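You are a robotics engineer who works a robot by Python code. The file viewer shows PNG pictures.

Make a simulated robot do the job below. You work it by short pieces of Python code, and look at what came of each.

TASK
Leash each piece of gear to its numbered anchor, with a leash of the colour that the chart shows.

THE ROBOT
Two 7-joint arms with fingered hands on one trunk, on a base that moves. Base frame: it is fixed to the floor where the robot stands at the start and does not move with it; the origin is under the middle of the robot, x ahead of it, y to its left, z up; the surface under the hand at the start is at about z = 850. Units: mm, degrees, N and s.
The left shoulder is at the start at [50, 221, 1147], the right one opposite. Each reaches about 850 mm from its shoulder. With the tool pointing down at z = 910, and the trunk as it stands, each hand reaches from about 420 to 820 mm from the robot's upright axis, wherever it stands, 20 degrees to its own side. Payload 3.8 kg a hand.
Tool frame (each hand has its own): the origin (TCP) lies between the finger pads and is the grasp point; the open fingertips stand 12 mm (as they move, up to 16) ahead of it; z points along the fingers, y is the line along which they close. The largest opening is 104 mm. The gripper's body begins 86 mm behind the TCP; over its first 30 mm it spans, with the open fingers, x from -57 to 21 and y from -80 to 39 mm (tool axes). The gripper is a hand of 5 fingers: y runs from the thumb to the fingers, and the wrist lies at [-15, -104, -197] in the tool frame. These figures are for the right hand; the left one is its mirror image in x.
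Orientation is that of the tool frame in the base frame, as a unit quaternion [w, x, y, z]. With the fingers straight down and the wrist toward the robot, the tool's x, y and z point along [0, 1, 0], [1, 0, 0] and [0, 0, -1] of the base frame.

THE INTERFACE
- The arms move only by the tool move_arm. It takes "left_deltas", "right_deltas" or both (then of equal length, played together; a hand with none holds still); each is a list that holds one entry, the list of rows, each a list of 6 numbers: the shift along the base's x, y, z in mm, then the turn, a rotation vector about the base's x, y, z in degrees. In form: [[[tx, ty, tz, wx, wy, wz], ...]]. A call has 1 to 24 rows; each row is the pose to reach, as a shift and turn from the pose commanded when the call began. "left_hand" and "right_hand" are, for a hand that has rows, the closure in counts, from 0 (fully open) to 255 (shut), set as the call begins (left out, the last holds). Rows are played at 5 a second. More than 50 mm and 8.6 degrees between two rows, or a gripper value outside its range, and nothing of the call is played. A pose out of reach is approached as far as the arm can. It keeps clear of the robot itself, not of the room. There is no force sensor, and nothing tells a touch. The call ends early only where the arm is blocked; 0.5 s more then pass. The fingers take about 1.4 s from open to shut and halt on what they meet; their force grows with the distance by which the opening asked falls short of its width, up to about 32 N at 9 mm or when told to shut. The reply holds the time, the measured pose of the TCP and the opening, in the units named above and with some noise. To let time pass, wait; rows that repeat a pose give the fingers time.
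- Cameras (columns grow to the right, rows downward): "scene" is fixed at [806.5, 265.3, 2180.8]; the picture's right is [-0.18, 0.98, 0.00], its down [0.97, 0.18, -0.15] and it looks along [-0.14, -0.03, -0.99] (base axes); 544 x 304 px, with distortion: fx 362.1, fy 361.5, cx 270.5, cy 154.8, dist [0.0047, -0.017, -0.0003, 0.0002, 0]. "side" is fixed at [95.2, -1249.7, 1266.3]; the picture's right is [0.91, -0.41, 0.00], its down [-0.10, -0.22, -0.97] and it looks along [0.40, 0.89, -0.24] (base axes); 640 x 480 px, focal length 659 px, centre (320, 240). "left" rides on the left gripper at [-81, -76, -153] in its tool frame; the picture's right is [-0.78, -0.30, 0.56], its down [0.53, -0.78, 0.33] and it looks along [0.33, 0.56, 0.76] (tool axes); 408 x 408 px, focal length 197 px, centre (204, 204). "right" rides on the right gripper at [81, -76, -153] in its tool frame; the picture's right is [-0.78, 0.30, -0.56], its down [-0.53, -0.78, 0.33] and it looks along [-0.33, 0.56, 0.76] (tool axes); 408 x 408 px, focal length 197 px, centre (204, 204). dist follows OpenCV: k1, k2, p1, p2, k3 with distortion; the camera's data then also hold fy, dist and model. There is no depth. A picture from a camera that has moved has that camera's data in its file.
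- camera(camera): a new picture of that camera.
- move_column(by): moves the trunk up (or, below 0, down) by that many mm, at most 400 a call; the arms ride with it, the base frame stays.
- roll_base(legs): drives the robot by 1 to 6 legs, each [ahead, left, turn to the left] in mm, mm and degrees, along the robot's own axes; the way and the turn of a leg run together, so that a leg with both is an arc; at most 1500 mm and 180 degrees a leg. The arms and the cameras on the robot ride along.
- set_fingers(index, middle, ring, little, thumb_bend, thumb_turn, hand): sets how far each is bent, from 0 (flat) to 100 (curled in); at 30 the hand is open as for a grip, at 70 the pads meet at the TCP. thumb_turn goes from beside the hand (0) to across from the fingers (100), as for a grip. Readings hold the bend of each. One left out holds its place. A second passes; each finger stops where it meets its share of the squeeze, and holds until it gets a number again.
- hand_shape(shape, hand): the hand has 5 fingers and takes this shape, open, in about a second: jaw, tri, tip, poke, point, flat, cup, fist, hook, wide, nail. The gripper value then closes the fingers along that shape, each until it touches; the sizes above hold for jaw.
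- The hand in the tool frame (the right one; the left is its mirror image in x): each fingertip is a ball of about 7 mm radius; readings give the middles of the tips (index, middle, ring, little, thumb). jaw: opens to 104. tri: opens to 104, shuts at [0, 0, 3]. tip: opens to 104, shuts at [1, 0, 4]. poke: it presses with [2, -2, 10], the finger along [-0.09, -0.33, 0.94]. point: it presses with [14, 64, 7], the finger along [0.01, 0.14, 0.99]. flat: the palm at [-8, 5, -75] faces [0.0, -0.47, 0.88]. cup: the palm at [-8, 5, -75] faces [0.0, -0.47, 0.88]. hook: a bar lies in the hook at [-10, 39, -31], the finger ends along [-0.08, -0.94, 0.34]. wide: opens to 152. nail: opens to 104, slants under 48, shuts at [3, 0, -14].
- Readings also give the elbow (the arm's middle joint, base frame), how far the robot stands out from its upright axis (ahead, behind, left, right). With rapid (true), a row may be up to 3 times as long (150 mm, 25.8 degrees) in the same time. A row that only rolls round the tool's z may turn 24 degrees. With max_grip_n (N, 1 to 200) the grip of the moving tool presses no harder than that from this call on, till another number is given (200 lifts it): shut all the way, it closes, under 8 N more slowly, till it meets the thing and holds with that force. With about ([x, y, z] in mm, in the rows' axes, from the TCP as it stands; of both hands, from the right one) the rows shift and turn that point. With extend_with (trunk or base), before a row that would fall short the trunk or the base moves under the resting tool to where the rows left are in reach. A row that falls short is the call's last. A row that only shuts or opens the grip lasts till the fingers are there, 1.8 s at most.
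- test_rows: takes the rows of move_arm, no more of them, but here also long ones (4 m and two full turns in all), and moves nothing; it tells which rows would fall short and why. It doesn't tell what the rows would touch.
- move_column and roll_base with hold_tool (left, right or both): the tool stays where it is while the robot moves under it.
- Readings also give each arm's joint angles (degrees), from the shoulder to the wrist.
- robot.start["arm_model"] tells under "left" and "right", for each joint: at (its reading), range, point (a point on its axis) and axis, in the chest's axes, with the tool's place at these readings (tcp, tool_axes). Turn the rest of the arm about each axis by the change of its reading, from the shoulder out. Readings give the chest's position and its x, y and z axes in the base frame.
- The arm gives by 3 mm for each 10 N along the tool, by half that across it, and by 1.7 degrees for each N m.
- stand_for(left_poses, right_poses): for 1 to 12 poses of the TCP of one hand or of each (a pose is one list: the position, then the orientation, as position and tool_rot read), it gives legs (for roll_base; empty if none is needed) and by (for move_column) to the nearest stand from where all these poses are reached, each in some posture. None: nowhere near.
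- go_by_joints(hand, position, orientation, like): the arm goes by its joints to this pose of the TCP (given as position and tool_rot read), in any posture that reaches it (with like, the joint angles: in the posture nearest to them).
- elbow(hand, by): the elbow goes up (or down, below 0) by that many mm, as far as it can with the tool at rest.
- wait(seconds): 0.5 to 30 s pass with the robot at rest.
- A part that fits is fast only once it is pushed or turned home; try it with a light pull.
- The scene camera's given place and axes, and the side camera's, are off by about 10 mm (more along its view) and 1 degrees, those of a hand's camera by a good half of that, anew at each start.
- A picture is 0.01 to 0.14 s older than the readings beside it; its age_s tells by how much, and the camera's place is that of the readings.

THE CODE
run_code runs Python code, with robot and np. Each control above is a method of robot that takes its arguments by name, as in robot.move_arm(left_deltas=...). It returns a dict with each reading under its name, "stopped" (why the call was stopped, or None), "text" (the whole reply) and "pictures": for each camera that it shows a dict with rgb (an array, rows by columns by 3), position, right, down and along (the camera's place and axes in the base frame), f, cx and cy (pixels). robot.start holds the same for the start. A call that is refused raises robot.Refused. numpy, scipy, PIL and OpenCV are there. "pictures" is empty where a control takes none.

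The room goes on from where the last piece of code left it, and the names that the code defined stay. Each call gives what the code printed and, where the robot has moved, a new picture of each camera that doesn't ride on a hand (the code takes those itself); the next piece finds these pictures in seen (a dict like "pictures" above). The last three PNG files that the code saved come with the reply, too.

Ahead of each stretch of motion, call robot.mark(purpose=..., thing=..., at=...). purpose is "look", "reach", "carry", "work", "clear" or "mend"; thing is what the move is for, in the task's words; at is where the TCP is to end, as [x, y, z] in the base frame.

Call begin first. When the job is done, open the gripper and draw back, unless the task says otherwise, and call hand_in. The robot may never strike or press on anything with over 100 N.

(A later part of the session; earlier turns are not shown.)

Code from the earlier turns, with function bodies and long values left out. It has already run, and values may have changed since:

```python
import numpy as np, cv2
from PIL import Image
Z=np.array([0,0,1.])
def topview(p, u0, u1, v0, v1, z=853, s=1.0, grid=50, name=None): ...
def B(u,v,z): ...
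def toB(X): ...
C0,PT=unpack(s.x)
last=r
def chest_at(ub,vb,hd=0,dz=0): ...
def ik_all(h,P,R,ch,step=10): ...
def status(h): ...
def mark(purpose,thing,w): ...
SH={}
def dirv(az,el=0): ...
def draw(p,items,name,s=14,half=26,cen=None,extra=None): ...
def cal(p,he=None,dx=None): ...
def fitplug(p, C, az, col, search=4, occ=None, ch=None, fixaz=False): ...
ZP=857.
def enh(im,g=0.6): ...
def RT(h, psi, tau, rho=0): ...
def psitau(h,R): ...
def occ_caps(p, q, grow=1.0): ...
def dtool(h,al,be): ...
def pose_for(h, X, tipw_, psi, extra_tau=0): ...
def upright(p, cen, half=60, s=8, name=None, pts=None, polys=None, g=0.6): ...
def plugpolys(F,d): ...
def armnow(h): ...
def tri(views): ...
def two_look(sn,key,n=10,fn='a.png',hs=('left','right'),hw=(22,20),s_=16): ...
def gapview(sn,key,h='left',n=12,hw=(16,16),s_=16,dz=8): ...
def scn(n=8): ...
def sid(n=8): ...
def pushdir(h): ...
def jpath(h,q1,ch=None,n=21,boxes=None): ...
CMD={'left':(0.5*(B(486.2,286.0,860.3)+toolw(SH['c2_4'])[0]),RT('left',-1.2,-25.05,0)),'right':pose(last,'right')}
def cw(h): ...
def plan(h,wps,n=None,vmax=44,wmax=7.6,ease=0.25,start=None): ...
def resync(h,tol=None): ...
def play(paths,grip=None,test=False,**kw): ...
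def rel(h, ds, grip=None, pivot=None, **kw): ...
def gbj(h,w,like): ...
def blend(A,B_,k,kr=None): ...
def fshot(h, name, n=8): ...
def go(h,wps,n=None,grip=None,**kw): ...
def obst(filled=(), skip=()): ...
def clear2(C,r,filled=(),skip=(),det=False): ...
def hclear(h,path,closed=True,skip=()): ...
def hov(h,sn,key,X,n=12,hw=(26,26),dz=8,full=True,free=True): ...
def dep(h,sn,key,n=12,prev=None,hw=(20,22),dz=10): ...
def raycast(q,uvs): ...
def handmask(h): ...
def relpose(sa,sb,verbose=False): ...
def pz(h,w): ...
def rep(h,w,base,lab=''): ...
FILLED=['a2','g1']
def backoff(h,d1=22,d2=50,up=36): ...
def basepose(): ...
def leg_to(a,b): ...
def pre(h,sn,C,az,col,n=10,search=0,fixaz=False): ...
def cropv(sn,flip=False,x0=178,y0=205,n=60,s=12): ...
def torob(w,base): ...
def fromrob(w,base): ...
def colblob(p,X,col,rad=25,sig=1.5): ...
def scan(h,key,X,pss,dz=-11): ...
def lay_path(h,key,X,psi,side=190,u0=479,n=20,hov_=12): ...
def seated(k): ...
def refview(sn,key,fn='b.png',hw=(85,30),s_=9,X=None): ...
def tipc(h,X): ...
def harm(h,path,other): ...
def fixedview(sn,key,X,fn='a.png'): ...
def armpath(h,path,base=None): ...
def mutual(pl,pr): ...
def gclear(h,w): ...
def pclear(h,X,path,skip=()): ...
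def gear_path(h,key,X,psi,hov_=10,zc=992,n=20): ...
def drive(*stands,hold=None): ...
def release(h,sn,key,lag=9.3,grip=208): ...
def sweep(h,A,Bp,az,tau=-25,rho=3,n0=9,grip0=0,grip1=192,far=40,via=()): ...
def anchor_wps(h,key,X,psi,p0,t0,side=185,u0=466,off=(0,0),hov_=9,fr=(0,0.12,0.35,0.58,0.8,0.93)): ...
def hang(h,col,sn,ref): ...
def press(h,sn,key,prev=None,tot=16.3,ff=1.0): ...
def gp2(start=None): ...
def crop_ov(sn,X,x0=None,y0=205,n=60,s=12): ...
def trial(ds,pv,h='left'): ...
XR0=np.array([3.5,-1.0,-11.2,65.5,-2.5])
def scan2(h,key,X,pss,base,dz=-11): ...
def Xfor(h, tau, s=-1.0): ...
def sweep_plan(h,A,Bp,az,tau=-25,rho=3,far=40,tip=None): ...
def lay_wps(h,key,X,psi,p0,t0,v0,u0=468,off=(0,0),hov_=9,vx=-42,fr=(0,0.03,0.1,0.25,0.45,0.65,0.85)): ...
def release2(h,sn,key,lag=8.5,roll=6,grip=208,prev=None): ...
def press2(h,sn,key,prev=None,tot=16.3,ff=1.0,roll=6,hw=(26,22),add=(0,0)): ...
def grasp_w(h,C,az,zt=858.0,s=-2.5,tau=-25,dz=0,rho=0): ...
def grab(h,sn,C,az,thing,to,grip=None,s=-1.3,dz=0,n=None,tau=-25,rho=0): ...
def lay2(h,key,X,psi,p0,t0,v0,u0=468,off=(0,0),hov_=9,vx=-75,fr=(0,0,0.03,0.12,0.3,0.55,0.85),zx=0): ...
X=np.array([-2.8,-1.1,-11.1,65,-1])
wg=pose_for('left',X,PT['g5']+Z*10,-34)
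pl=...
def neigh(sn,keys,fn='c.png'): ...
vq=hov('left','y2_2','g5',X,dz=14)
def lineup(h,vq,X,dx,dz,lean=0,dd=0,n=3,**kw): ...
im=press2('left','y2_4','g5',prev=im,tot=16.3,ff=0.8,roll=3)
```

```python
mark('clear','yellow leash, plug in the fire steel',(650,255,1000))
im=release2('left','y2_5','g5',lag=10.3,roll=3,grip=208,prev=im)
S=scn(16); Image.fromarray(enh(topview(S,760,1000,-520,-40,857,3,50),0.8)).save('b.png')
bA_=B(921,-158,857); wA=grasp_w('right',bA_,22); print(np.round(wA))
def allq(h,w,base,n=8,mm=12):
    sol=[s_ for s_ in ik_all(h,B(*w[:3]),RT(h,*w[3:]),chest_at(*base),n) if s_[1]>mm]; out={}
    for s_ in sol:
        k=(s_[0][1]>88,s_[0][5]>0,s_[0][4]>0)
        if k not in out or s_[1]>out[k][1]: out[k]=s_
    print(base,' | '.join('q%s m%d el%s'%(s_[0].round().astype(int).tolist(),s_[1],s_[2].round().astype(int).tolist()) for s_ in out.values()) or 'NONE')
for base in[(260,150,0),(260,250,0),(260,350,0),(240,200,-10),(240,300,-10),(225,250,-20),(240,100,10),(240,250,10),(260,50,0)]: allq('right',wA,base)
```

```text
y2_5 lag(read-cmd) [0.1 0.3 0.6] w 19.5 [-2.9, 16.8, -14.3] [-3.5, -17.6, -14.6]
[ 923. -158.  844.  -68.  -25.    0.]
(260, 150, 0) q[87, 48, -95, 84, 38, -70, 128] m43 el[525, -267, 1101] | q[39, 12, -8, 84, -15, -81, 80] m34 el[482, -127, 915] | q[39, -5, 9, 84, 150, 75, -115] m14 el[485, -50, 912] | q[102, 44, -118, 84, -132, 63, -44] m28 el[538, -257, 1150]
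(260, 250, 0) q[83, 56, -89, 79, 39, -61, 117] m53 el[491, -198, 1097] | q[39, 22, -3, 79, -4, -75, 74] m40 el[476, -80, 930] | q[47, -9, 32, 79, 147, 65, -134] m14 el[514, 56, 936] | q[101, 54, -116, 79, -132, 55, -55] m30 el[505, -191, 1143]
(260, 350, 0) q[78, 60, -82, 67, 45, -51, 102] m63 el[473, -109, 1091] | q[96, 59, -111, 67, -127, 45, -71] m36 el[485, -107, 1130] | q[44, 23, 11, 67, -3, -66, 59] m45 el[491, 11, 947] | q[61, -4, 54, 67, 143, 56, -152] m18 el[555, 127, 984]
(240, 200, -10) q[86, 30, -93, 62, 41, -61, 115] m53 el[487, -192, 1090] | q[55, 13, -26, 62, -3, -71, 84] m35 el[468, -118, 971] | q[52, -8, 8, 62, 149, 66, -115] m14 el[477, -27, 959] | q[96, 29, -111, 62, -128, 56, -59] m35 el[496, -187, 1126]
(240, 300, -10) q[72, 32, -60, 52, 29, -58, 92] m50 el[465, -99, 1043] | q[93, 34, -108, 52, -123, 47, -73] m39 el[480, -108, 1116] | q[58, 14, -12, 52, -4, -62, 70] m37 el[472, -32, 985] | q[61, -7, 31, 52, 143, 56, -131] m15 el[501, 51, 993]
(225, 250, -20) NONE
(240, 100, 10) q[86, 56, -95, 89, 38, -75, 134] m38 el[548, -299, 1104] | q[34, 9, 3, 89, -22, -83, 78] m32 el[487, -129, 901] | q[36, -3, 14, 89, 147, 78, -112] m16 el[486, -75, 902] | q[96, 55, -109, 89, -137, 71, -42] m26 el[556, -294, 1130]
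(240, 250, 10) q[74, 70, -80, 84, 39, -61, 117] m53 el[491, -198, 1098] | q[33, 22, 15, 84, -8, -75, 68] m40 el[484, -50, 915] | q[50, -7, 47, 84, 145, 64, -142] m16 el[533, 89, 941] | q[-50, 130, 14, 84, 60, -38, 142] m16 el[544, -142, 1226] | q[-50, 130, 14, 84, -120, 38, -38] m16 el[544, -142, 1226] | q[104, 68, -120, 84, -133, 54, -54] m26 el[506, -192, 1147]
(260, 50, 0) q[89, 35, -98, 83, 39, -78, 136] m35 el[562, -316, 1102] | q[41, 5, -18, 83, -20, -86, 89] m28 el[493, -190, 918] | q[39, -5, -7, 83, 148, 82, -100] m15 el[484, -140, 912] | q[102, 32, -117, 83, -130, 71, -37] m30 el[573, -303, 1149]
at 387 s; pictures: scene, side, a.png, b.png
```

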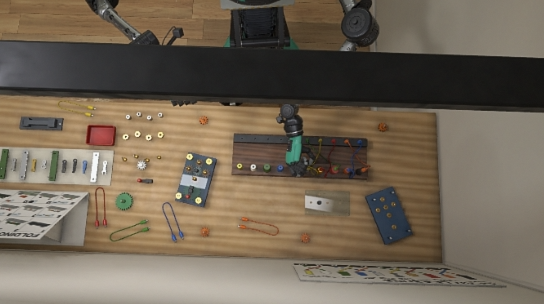

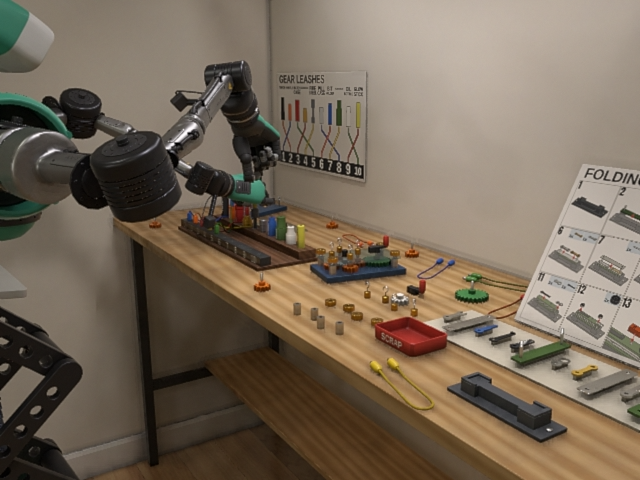

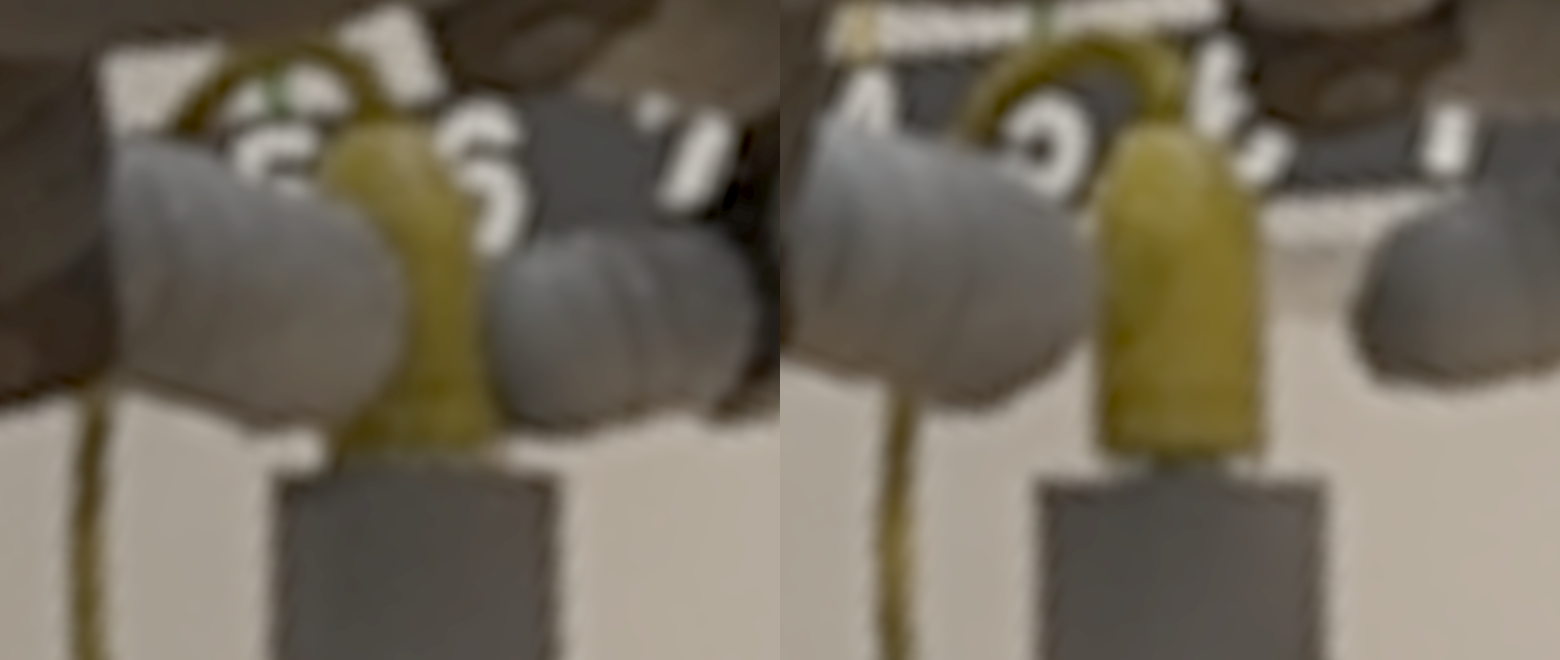

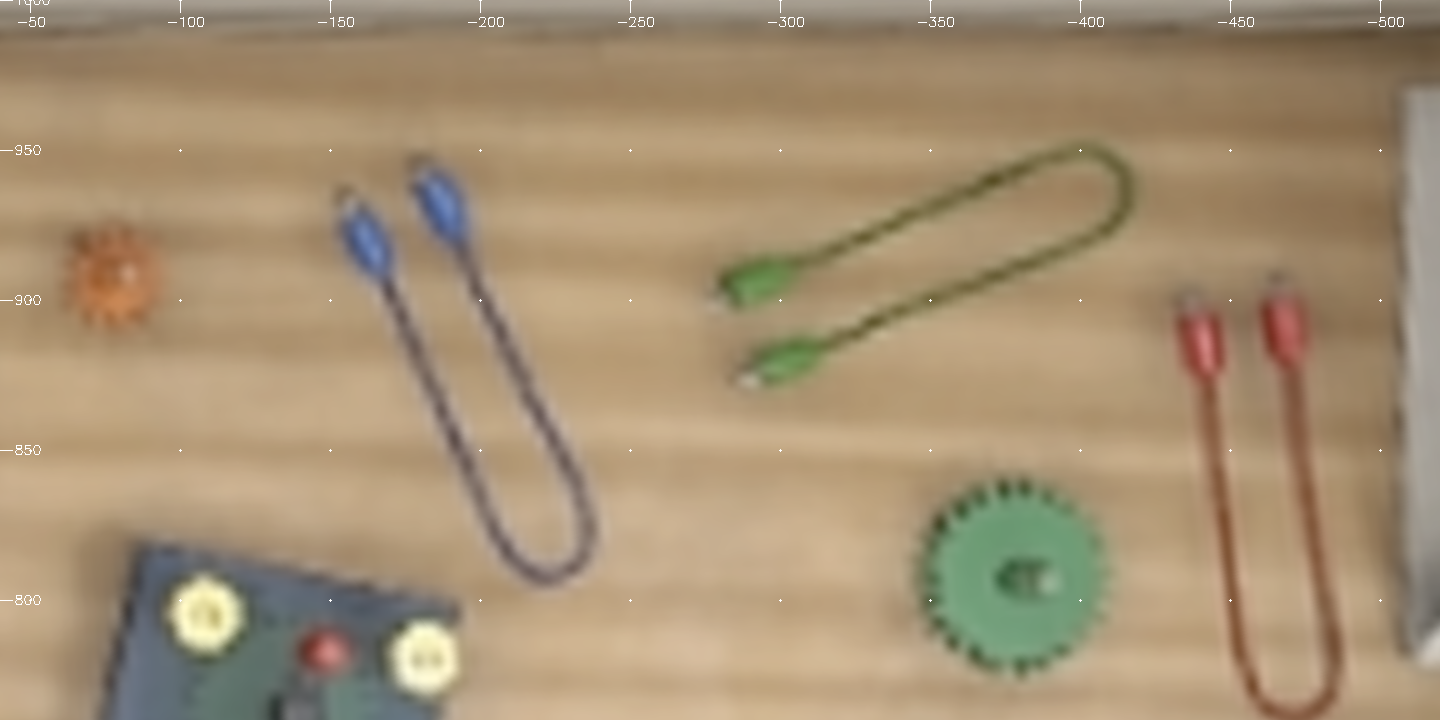

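```python
SB=np.array([246,100,7.]); b0=basepose()
wt=fromrob(torob((890,-150,1020,-68,-22,10),SB),b0); wl=fromrob((480,350,1060,-15,0,0),b0); print(np.round(wt),np.round(wl))
pr=plan('right',[wt],n=22,ease=0.2); plL=plan('left',backoff('left',d1=18,d2=40,up=45)+[wl],n=19,ease=0.2)
print(len(pr),len(plL),hclear('left',plL),hclear('right',pr)); print(mutual(plL,pr)); play({'left':plL,'right':pr},test=True)
wa=pose_for('right',XR0,PT['a8']-Z*9,85); wp=grasp_w('left',B(470,-18,ZP),-90,tau=-33); wg2=pose_for('left',Xfor('left',-33,-2),PT['g6']-Z*9,-26)
for base in[(10,-141,14),(10,-90,10),(20,-60,5),(0,-60,10)]:
    rep('right',wa,base,'a8'); rep('right',(462,-38,1200,80,44,0),base,'lay'); rep('left',wp,base,'pick2'); rep('left',wg2,base,'g6')
for tau in(-25,-33): scan2('left','g6',Xfor('left',tau,-2),(5,-10,-20,-30,-40,-60,-80),(10,-90,10),dz=-8.5)
```

```text
[ 624. -186. 1020.  -69.  -22.   10.] [ 426.  474. 1060.   -9.    0.    0.]
22 19 [ -1.   5.  19.  38.  57.  71.  85.  97. 110. 126. 141. 147. 154. 161. 170. 178. 185. 188. 188.] [192. 191. 189. 187. 179. 170. 163. 156. 149. 143. 138. 133. 129. 124. 119. 115. 111. 108. 106. 104. 103. 103.]
[249, 243, 233, 232, 245, 238, 240, 251, 257, 272, 296, 326, 362, 401, 437, 438, 439, 438, 438, 437, 437, 437]
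22 rows: every row is in reach
a8 (10, -141, 14) r q[75, 6, -92, 82, -6, -56, 14] m28 el[375, -279, 1031] wr[392, 46, 979] | q[34, -12, -44, 82, 154, 44, 144] m10 el[233, -232, 903] wr[392, 46, 979]
lay (10, -141, 14) r q[110, 32, -63, 119, 65, -89, 3] m25 el[391, -408, 1212] wr[320, -119, 1352] | q[87, 15, -40, 119, -135, 109, 169] m3 el[404, -327, 1112] wr[320, -119, 1352]
pick2 (10, -141, 14) l q[61, 49, -74, 114, 50, -42, 66] m29 el[127, 324, 1026] wr[366, 98, 1002] | q[61, 49, -74, 114, -130, 42, -114] m29 el[127, 324, 1026] wr[366, 98, 1002]
g6 (10, -141, 14) l q[69, 31, -63, 77, 8, -54, -3] m53 el[205, 265, 1028] wr[514, 149, 1036] | q[112, 25, -131, 77, -152, 43, -140] m12 el[243, 253, 1192] wr[514, 149, 1036]
a8 (10, -90, 10) r q[75, 11, -93, 89, -6, -55, 14] m33 el[368, -278, 1033] wr[392, 46, 979] | q[23, -17, -34, 89, 159, 40, 122] m4 el[172, -181, 888] wr[392, 46, 979]
lay (10, -90, 10) r q[102, 34, -54, 122, 66, -92, -3] m21 el[374, -395, 1181] wr[320, -119, 1352] | q[84, 18, -37, 122, -130, 108, 166] m6 el[388, -323, 1103] wr[320, -119, 1352]
pick2 (10, -90, 10) l q[65, 48, -79, 117, 40, -44, 80] m26 el[170, 362, 1031] wr[366, 98, 1002] | q[65, 48, -79, 117, -140, 44, -100] m24 el[170, 362, 1031] wr[366, 98, 1002]
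g6 (10, -90, 10) l q[68, 33, -66, 83, 6, -61, 3] m53 el[227, 310, 1029] wr[514, 149, 1036] | q[115, 25, -134, 83, -151, 49, -135] m12 el[267, 287, 1205] wr[514, 149, 1036]
a8 (20, -60, 5) r q[76, 11, -95, 93, -6, -53, 14] m33 el[361, -278, 1034] wr[392, 46, 979] | q[23, -13, -40, 93, 163, 42, 124] m0 el[178, -185, 882] wr[392, 46, 979]
lay (20, -60, 5) r q[97, 31, -48, 124, 65, -94, -8] m20 el[363, -382, 1159] wr[320, -119, 1352] | q[84, 18, -36, 124, -126, 107, 165] m7 el[376, -326, 1103] wr[320, -119, 1352]
pick2 (20, -60, 5) l q[65, 51, -82, 122, 32, -47, 91] m21 el[210, 386, 1038] wr[366, 98, 1002] | q[57, 49, -73, 122, -147, 49, -95] m16 el[198, 382, 1014] wr[366, 98, 1002]
g6 (20, -60, 5) l q[67, 39, -66, 92, 5, -67, 7] m47 el[250, 347, 1031] wr[514, 149, 1036] | q[35, -9, -1, 92, 152, 57, 131] m11 el[213, 132, 904] wr[514, 149, 1036]
a8 (0, -60, 10) r q[75, 17, -93, 94, -6, -53, 14] m39 el[359, -277, 1034] wr[392, 46, 979]
lay (0, -60, 10) r q[94, 35, -45, 124, 64, -96, -9] m19 el[363, -373, 1148] wr[320, -119, 1352] | q[82, 22, -32, 124, -128, 108, 163] m6 el[373, -315, 1093] wr[320, -119, 1352]
pick2 (0, -60, 10) l q[68, 42, -82, 114, 38, -46, 84] m30 el[185, 372, 1030] wr[366, 98, 1002] | q[68, 42, -82, 114, -142, 46, -96] m21 el[185, 372, 1030] wr[366, 98, 1002]
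g6 (0, -60, 10) l q[70, 28, -67, 80, 5, -63, 4] m51 el[232, 320, 1029] wr[514, 149, 1036] | q[113, 21, -132, 80, -148, 51, -136] m15 el[269, 298, 1199] wr[514, 149, 1036]
5 [1.1, 5.0, [673.0, 138.0, 936.0, 14.0], 22.3] ([70, 8, -61, 54, -17, -84, 13], 31, [281, 198, 1023]) cam [607.  58. 911.]
-10 [0.7, 2.0, [673.0, 138.0, 936.0, 14.0], 10.0] ([72, 22, -71, 72, -6, -76, 12], 39, [259, 264, 1031]) cam [564.  81. 911.]
-20 [1.7, 2.0, [673.0, 138.0, 936.0, 14.0], 11.4] ([71, 29, -72, 80, -3, -68, 9], 47, [241, 295, 1032]) cam [539. 103. 911.]
-30 [5.7, 25.0, [673.0, 186.0, 927.0, 10.0], 22.6] ([70, 35, -72, 85, -1, -58, 5], 57, [221, 320, 1034]) cam [518. 128. 911.]
-40 [-0.6, 25.0, [673.0, 186.0, 927.0, 10.0], 35.3] ([68, 40, -70, 88, 3, -47, -1], 56, [202, 339, 1034]) cam [502. 156. 911.]
-60 [-2.6, 25.0, [673.0, 186.0, 927.0, 10.0], 34.4] ([63, 47, -63, 87, 28, -24, -32], 57, [173, 360, 1032]) cam [485. 220. 911.]
-80 [-0.9, 21.0, [673.0, 283.0, 934.0, 9.0], 34.4] ([61, 46, -56, 77, 105, -25, -116], 56, [171, 360, 1029]) cam [491. 285. 911.]
5 [12.7, 5.0, [673.0, 138.0, 936.0, 14.0], 36.6] ([94, 14, -104, 58, 28, -80, 34], 35, [299, 229, 1119]) cam [606.  58. 934.]
-10 [10.4, 2.0, [673.0, 138.0, 936.0, 14.0], 33.4] ([71, 23, -66, 73, 0, -75, 11], 40, [256, 269, 1029]) cam [563.  81. 934.]
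-20 [10.9, 2.0, [673.0, 138.0, 936.0, 14.0], 34.3] ([69, 29, -66, 80, 4, -67, 6], 48, [238, 297, 1029]) cam [538. 103. 934.]
-30 [8.0, 25.0, [673.0, 186.0, 927.0, 10.0], 36.2] ([68, 35, -65, 85, 8, -57, 0], 58, [219, 319, 1029]) cam [517. 128. 934.]
-40 [2.4, 25.0, [673.0, 186.0, 927.0, 10.0], 35.5] ([66, 39, -63, 87, 15, -47, -10], 57, [202, 335, 1028]) cam [501. 157. 934.]
-60 [0.4, 25.0, [673.0, 186.0, 927.0, 10.0], 34.5] ([62, 44, -56, 85, 46, -31, -48], 59, [179, 352, 1026]) cam [485. 220. 934.]
-80 [-1.0, 21.0, [673.0, 283.0, 934.0, 9.0], 34.5] ([62, 43, -51, 74, 96, -36, -106], 66, [183, 350, 1026]) cam [491. 285. 934.]
at 387 s; pictures: scene, side
```

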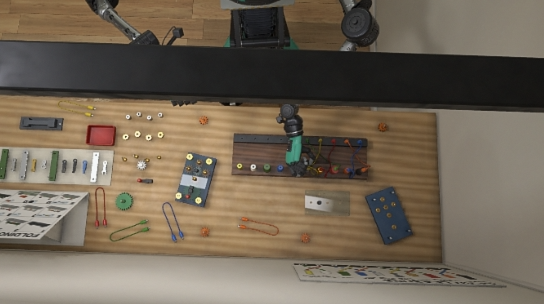

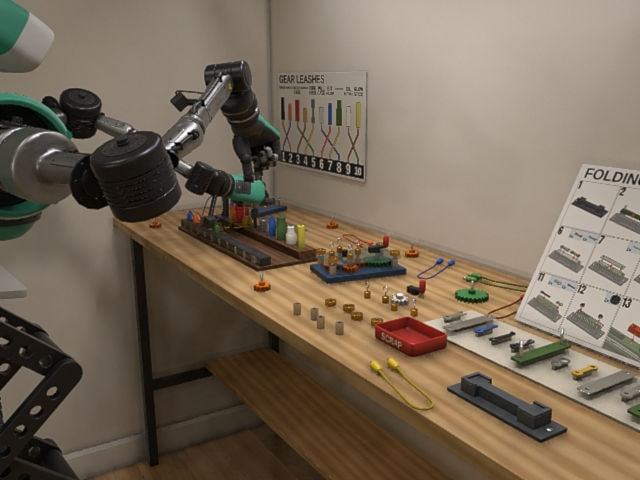

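```python
SB=np.array([243,75,7.]); wt=fromrob(torob((890,-150,1020,-68,-22,10),SB),b0)
pr=plan('right',[wt],n=21,ease=0.2); plL=plan('left',backoff('left',d1=18,d2=40,up=45)+[wl],n=19,ease=0.2)
assert play({'left':plL,'right':pr},test=True); print(min(mutual(plL,pr)))
mark('reach','blue leash',(921,-158,875))
play({'left':plL,'right':pr},grip={'right':0}); status('left'); status('right')
drive(SB); status('right')
p=fshot('right','b3_0',10); q=cal(p)
A,azA,e1=fitplug(q,B(921,-161,857),24,'b',4,occ=occ_caps(p,q,1.0)); Bp,azB,e2=fitplug(q,B(932,-186,857),24,'b',4,occ=occ_caps(p,q,1.0)); print(toB(A).round(1),azA,e1,toB(Bp).round(1),azB,e2)
Image.fromarray(np.hstack([cv2.resize(p['rgb'],(792,792),interpolation=cv2.INTER_CUBIC),draw(q,[(A+9*dirv(azA),dirv(azA)),(Bp+9*dirv(azB),dirv(azB))],None,12,33)])).save('a.png')
```

```text
21 rows: every row is in reach
229
left t 391.6 pos [ 424.9  473.6 1059.6] psi,tau,roll [-9.5 -0.1 -0.1] w 19.3 tips [-2.9, 16.8, -14.3] [-3.5, -17.6, -14.6] el [  19.  590. 1169.] q [ 129.   86. -104.  113.   91.  -69.   12.]
right t 391.6 pos [ 629.5 -162.2 1020.7] psi,tau,roll [-69.2 -21.9  10.2] w 97.9 tips [1.0, 57.3, 1.4] [-0.3, -59.1, 0.3] el [ 278. -325. 1110.] q [  83.   50.  -60.   92.   47. -101.  114.]
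legs [[256.0, -30.0, 1.0]] base [239.3  75.4   7.6] stands out [645.0, 376.0, 575.0, 505.0]
right t 394.8 pos [ 893.3 -144.4 1019.9] psi,tau,roll [-67.8 -21.8   9.9] w 97.9 tips [1.0, 57.3, 1.4] [-0.3, -59.1, 0.3] el [ 545. -315. 1111.] q [  83.   50.  -60.   92.   47. -101.  114.]
b3_0 read-cmd [-0.7 -0.   0.3]
[ 921.4 -160.   857. ] 25.864863754252504 0.04737878143591454 [ 933.5 -185.3  857. ] 24.5180778524772 0.04706601405922762
at 397 s; pictures: scene, side, a.png
```

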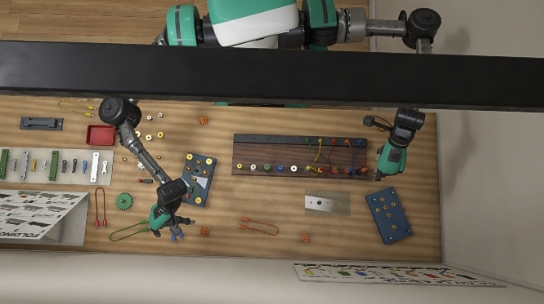

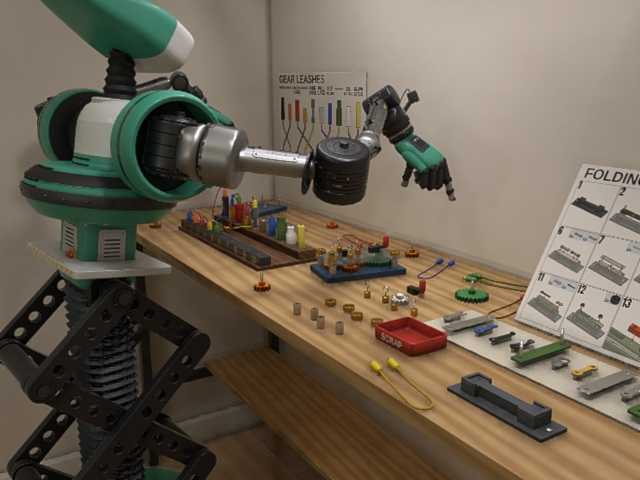

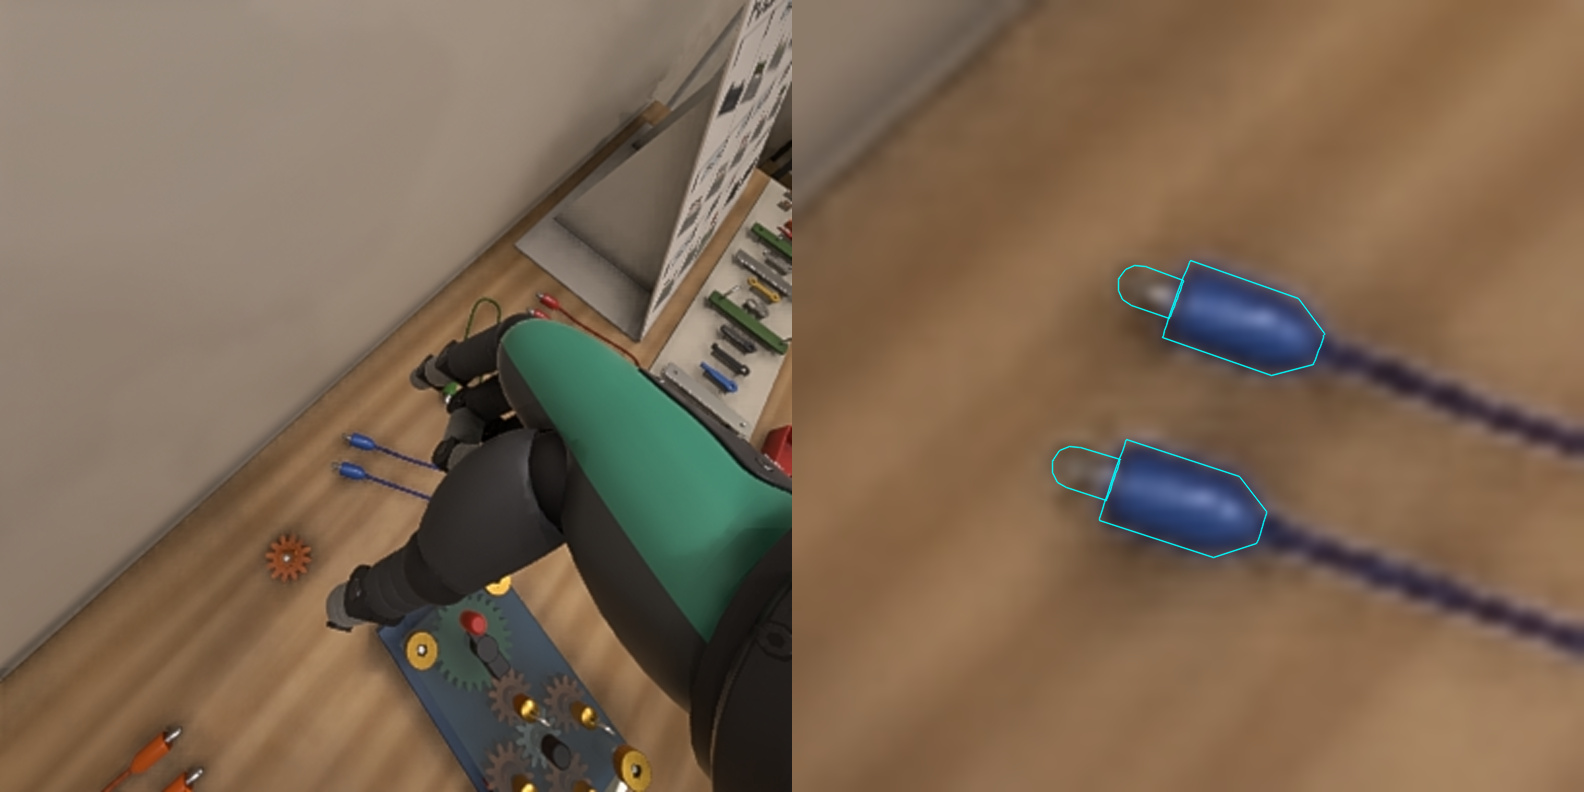

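```python
az=25.3; tip=last['right_fingertips'][0]; tip=0.5*(np.array(tip)+[0.1,57.6,2.1])
dn,sw=sweep_plan('right',A,Bp,az,rho=15,tip=tip)
p1=plan('right',dn,n=9); p2=plan('right',sw,n=4,start=p1[-1])
print([toB(P_+R_@np.array([0,-59.5,2])).round().tolist() for P_,R_ in (p1+p2)[6:]]); print(hclear('right',p1+p2,closed=False))
assert play({'right':p1+p2},test=True)
play({'right':p1+p2}); status('right')
w=grasp_w('right',A,az,dz=17,s=-0.8); c0=np.array(cw('right'))
go('right',[tuple(0.55*c0+0.45*np.array(w)+[0,0,10,0,0,1]),w],n=8,grip=194); status('right')
C,az=pre('right','b3_1',A,az,'b')
```

```text
gap 28.0
[[877.0, -72.0, 908.0], [877.0, -72.0, 892.0], [877.0, -72.0, 889.0], [879.0, -76.0, 889.0], [883.0, -84.0, 889.0], [886.0, -91.0, 889.0], [888.0, -95.0, 889.0]]
[59. 57. 54. 51. 34. 18. 13.  1. -1. -0. -0. -0. -0.]
13 rows: every row is in reach
right t 402.0 pos [ 911.4 -148.3  876.8] psi,tau,roll [-64.7 -24.8  15.4] w 97.9 tips [1.0, 57.3, 1.4] [-0.3, -59.1, 0.3] el [ 526. -322. 1057.] q [ 68.  51. -62.  88.  44. -79. 116.]
right t 404.2 pos [ 923.1 -159.1  861.4] psi,tau,roll [-64.5 -25.1   0.1] w 23.5 tips [3.6, 16.5, -15.5] [2.4, -19.2, -15.6] el [ 532. -311. 1051.] q [ 68.  48. -68.  88.  28. -81. 120.]
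b3_1 read-cmd [-1.3 -0.2  0.8]
plug [ 921.  -160.5  857. ] 25.9 rms 0.124 tips [ 928.2 -175.3  877.1] [ 911.9 -143.5  876.7]
at 404 s; pictures: scene, side, a.png
```

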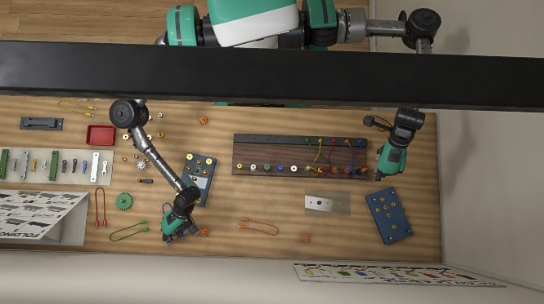

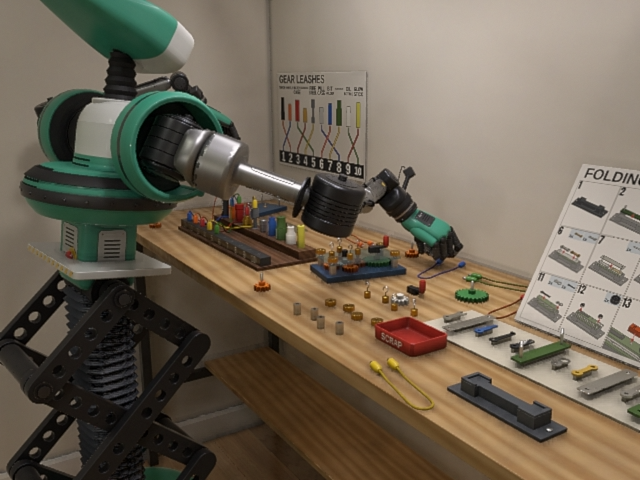

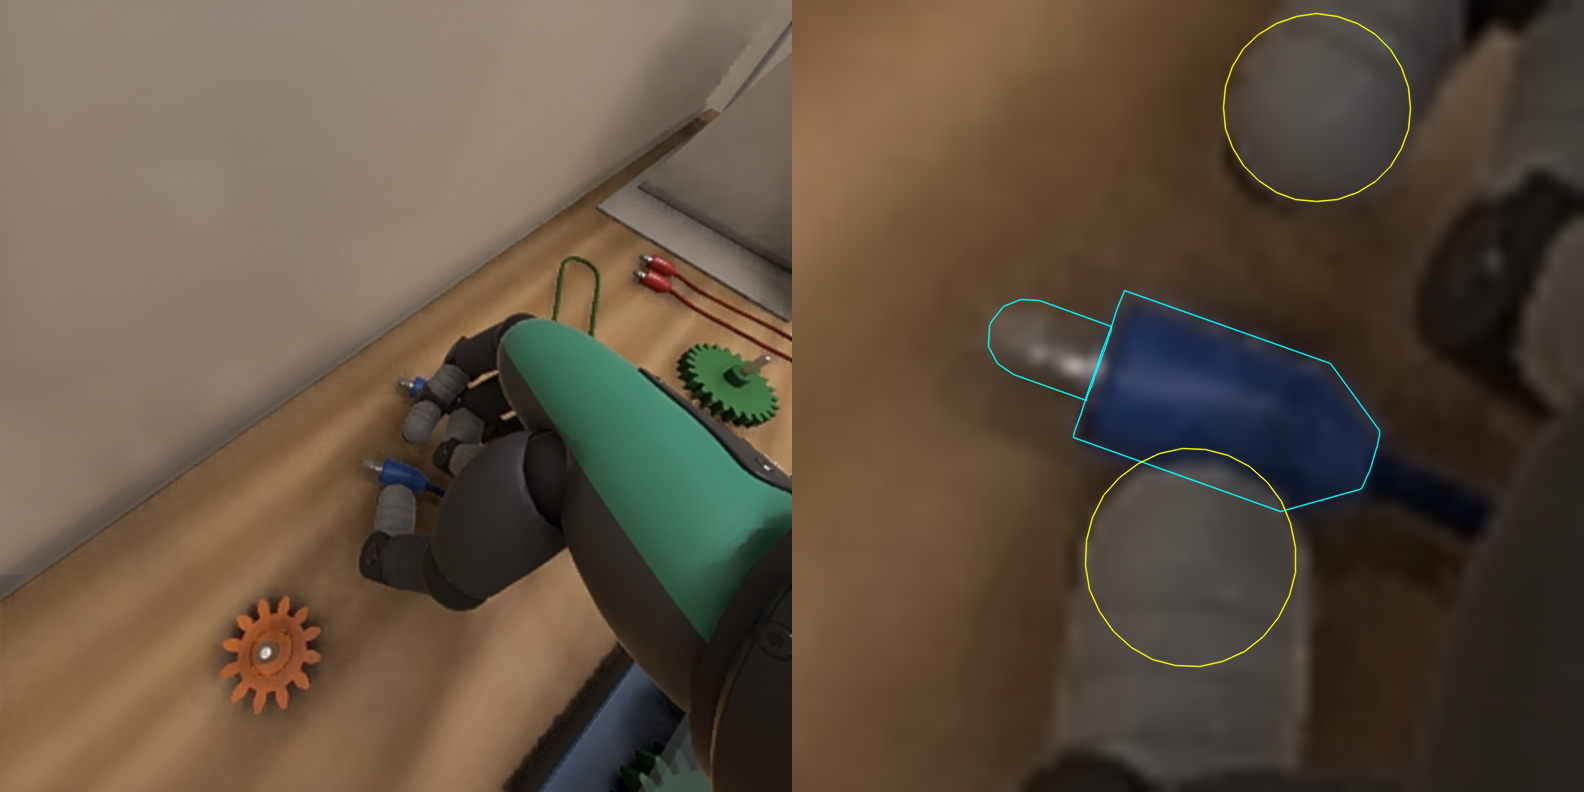

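```python
wa=pose_for('right',XR0,PT['a8']+Z*9,85)
X=grab('right','b3_2',C+0.3*dirv(az+90),az,'blue leash, first plug to anchor 8',wa,s=-1.3,dz=-0.3)
b0=basepose(); S8=np.array([5,-85,10.]); wlay=(461,-38,1222,78,44,0); wc=fromrob(torob(wlay,S8),b0); print(np.round(wc))
pl=plan('right',[(915,-175,985,-55,-15,0),(905,-195,1120,-25,8,0),(850,-130,1226,25,32,0),wc],ease=0.16,wmax=8.2,vmax=47); print(len(pl),hclear('right',pl)); play({'right':pl},test=True); print(harm('right',pl,armnow('left')))
for P_,R_ in pl[2::4]+[pl[-1]]: rep('right',tuple(toB(P_))+psitau('right',R_),tuple(basepose().round().tolist()),str(toB(P_).round()))
```

```text
right t 405.1 pos [ 923.6 -159.9  844.2] psi,tau,roll [-64.1 -25.1   0.1] w 24.8 tips [1.4, 19.5, -14.4] [1.6, -19.7, -14.8] el [ 532. -311. 1050.] q [ 68.  48. -70.  86.  27. -78. 122.]
right t 406.0 pos [ 923.2 -159.8  844. ] psi,tau,roll [-64.1 -25.1   0.1] w 9.7 tips [3.6, 9.7, -13.5] [3.1, -13.5, -15.4] el [ 532. -311. 1050.] q [ 67.  48. -70.  86.  27. -78. 122.]
right t 406.7 pos [ 922.7 -160.5  844.5] psi,tau,roll [-64.1 -25.1   0.1] w 7.3 tips [3.8, 9.4, -13.8] [2.6, -13.0, -14.8] el [ 532. -311. 1050.] q [ 67.  48. -70.  86.  27. -78. 122.]
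right t 407.9 pos [ 922.8 -160.7  871.9] psi,tau,roll [-64.1 -25.1   0.1] w 7.2 tips [3.8, 9.4, -13.8] [2.6, -13.0, -14.8] el [ 531. -313. 1058.] q [ 69.  49. -68.  89.  29. -81. 120.]
b3_2 read-cmd [-1.1 -0.9  0.1]
X [  3.8  -1.  -11.1  65.5  -2.5]
[ 697.  103. 1222.   76.   44.    0.]
25 [ 12.  24.  40.  40.  36.  31.  27.  24.  23.  25.  29.  37.  47.  59.  74.  92. 113. 138. 165. 194. 223. 249. 268. 276. 277.]
25 rows: every row is in reach
[523, 521, 518, 518, 523, 530, 536, 537, 527, 514, 499, 483, 467, 451, 438, 427, 416, 401, 384, 366, 333, 294, 264, 250, 248]
[ 920. -166.  921.] (239.0, 75.0, 8.0) r q[96, 54, -95, 91, 46, -79, 120] m36 el[544, -327, 1137] wr[794, -116, 1099] | q[103, 53, -105, 91, -130, 76, -57] m34 el[546, -324, 1158] wr[794, -116, 1099]
[ 910. -189. 1070.] (239.0, 75.0, 8.0) r q[125, 50, -110, 81, 71, -84, 78] m31 el[538, -313, 1234] wr[816, -140, 1266] | q[125, 50, -110, 81, -109, 84, -102] m31 el[538, -313, 1234] wr[816, -140, 1266]
[ 896. -189. 1159.] (239.0, 75.0, 8.0) r q[138, 44, -116, 76, 80, -84, 41] m30 el[526, -295, 1284] wr[802, -130, 1353] | q[138, 44, -116, 76, -100, 84, -139] m30 el[526, -295, 1284] wr[802, -130, 1353]
[ 862. -146. 1222.] (239.0, 75.0, 8.0) r q[141, 47, -107, 87, 78, -85, 16] m28 el[511, -307, 1290] wr[738, -97, 1401] | q[86, -16, 19, 87, 137, 108, 129] m6 el[590, -27, 1116] wr[738, -97, 1401]
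[ 796.  -51. 1226.] (239.0, 75.0, 8.0) r q[137, 53, -93, 108, 79, -80, 4] m33 el[506, -328, 1270] wr[643, -54, 1389] | q[88, 32, -32, 108, -135, 112, 166] m2 el[593, -244, 1125] wr[643, -54, 1389]
[ 706.   89. 1223.] (239.0, 75.0, 8.0) r q[109, 37, -58, 119, 70, -91, -2] m24 el[579, -259, 1211] wr[556, 25, 1376] | q[87, 18, -34, 119, -130, 112, 166] m3 el[610, -173, 1118] wr[556, 25, 1376]
[ 697.  103. 1222.] (239.0, 75.0, 8.0) r q[110, 36, -59, 119, 70, -90, -2] m24 el[582, -252, 1214] wr[549, 34, 1374] | q[88, 17, -36, 119, -130, 111, 166] m4 el[611, -166, 1120] wr[549, 34, 1374]
at 408 s; pictures: scene, side, a.png, b.png
```

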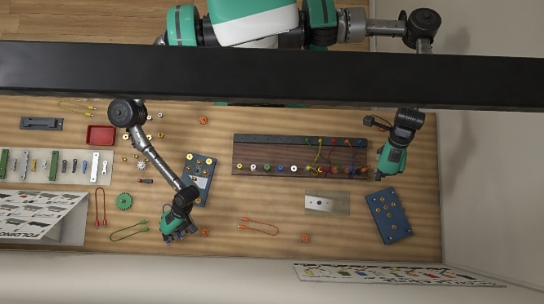

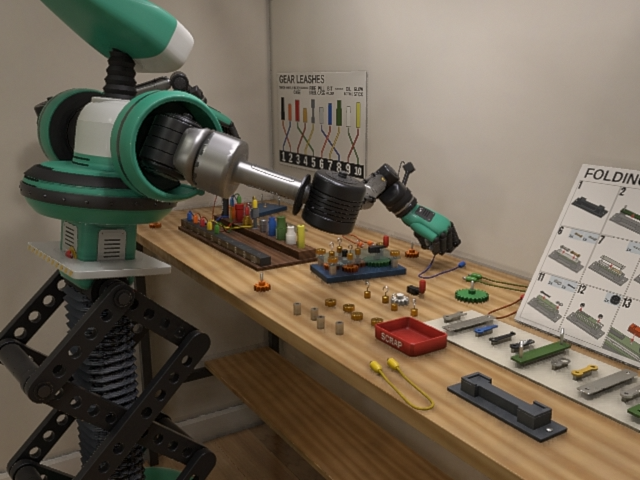

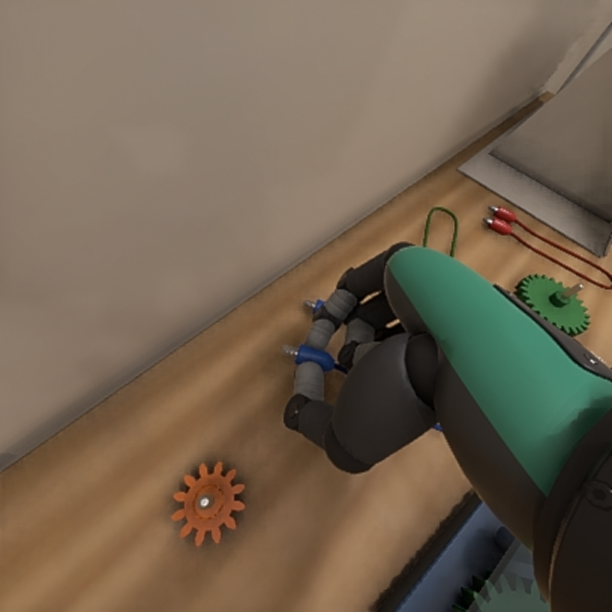

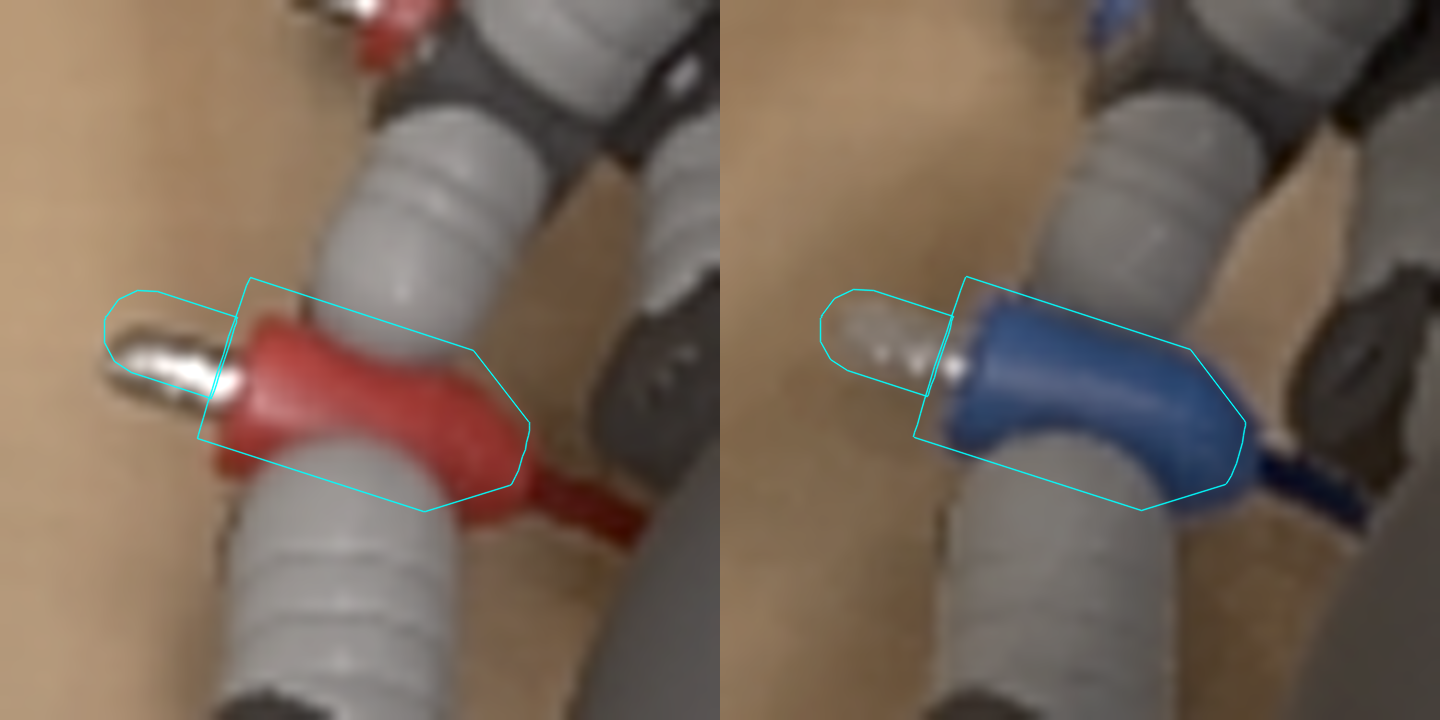

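```python
X=np.array([2.8,-1.0,-12.6,66,-2.5]); wlay=(461,-38,1222,74,42,0); wc=fromrob(torob(wlay,S8),b0)
pl=plan('right',[(915,-175,985,-53,-15,0),(905,-195,1120,-22,8,0),(850,-130,1226,25,32,0),wc],ease=0.16,wmax=8.4,vmax=47); print(len(pl)); assert play({'right':pl},test=True)
play({'right':pl}); status('right')
drive(S8); status('right')
off=hang('right','b','b3_3','b3_2')
Sd=sid(4); upright(Sd,CMD['right'][0]-Z*160,(220,240),1.6,'b.png',g=0.7);
```

```text
24
24 rows: every row is in reach
right t 413.2 pos [ 696.1  102.2 1220.7] psi,tau,roll [71.4 42.2  0.2] w 5.7 tips [4.0, 9.0, -13.8] [2.6, -13.0, -14.8] el [ 579. -243. 1220.] q [111.  34. -60. 118.  70. -92.   2.]
legs [[-256.0, -123.0, 2.0]] base [  6.7 -84.5  10.2] stands out [541.0, 356.0, 574.0, 431.0]
right t 415.7 pos [ 464.7  -41.  1222.4] psi,tau,roll [74.  42.2  0.1] w 5.7 tips [4.0, 9.0, -13.8] [2.6, -13.0, -14.8] el [ 364. -394. 1222.] q [111.  34. -60. 118.  70. -92.   2.]
b3_3 read-cmd [ 0.5  0.7 -0.2]
hangs at [ 468.  -49. 1001.] from TCP [   3.   -8. -221.] [array([-3.48,  2.04]), array([6.42, 3.81])]
at 418 s; pictures: scene, side, a.png, b.png
```

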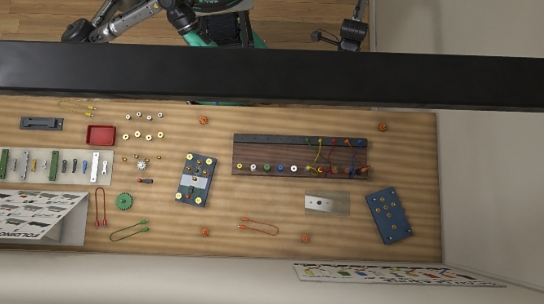

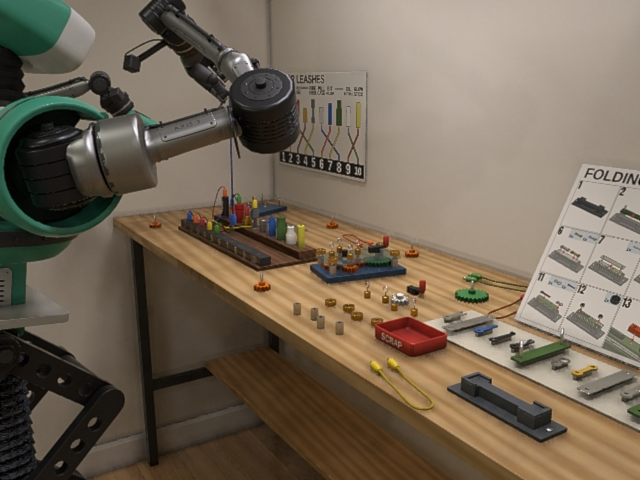

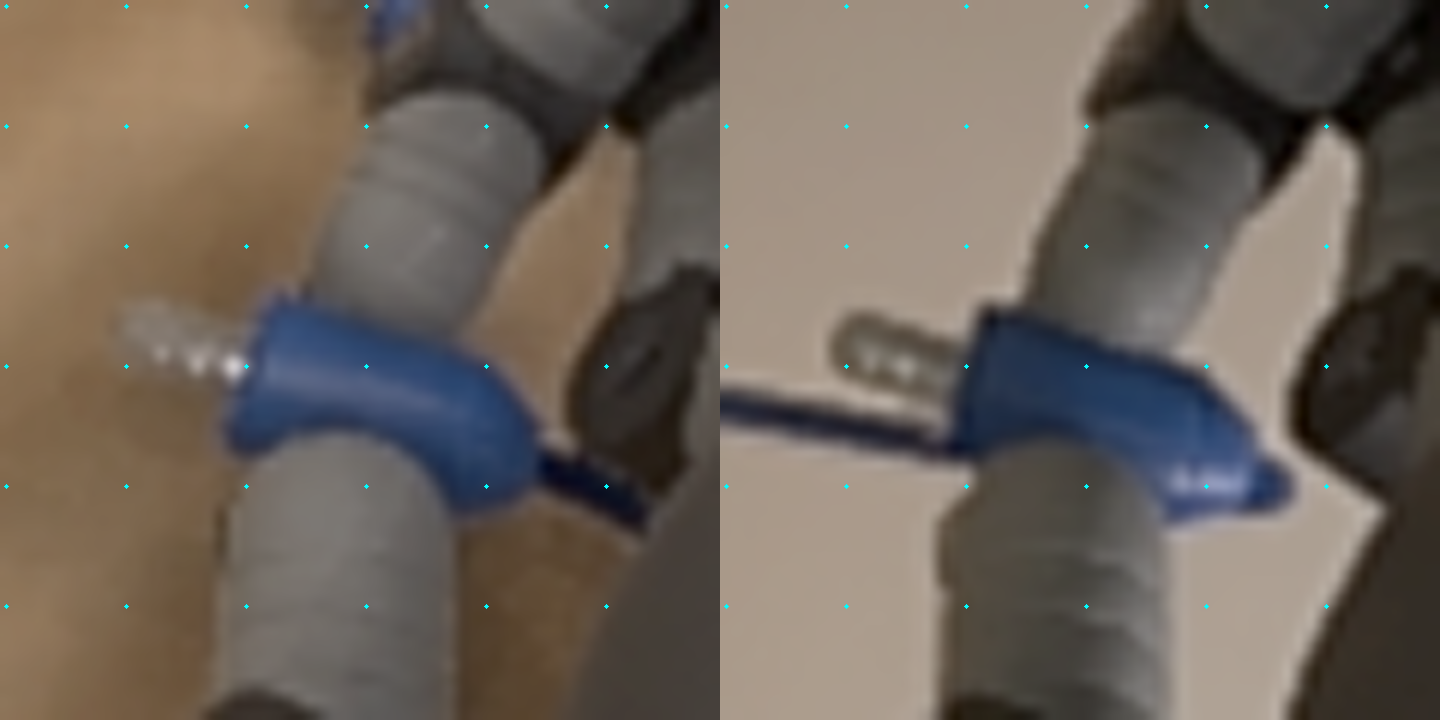

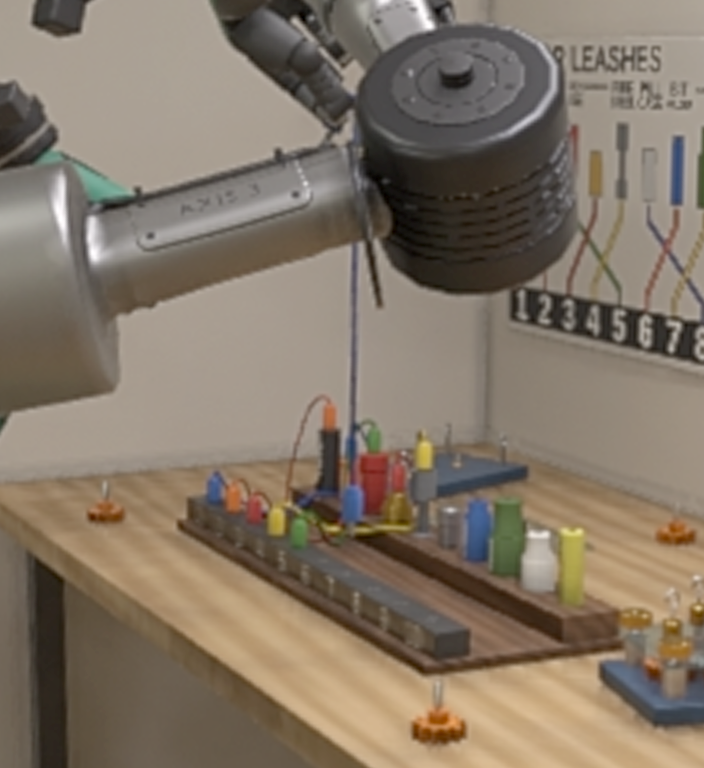

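```python
X=np.array([2.9,-1.3,-12.0,66.3,-2.5])
wps,wh=lay_wps('right','a8',X,84,74,42,-37,off=(4,-3),vx=-48)
pl=plan('right',wps,n=24,ease=0.18); print(len(pl),hclear('right',pl),pclear('right',X,pl)); assert play({'right':pl},test=True); print(min(harm('right',pl,armnow('left'))))
mark('carry','blue leash, first plug to anchor 8',wh)
play({'right':pl}); status('right')
vq=hov('right','b3_4','a8',X,dz=14,full=False); refview('b3_4','a8',hw=(100,36),s_=8,X=X)
S=scn(12); Image.fromarray(enh(topview(S,420,720,-130,250,860,2.6,50),0.8)).save('c.png')
```

```text
24 [338. 332. 318. 297. 274. 251. 229. 216. 213. 209. 204. 187. 167. 145. 124. 105.  88.  77.  63.  51.  37.  24.  18.  17.] [331, 324, 310, 290, 267, 245, 224, 214, 215, 208, 196, 180, 159, 137, 114, 95, 77, 66, 53, 41, 28, 15, 9, 8]
24 rows: every row is in reach
180
right t 423.1 pos [575.6 138.4 904.7] psi,tau,roll [84.2 66.3 -2.6] w 4.9 tips [3.9, 8.1, -13.6] [2.6, -13.0, -14.8] el [ 379. -271. 1071.] q [  83.   10. -100.   91.   -3.  -57.   20.]
b3_4 read-cmd [ 0.5  0.5 -0.8]
tip-hole [0.14 0.13 8.77] w 4.9 [3.9, 8.1, -13.6] [2.6, -13.0, -14.8]
at 423 s; pictures: scene, side, a.png, b.png, c.png
```

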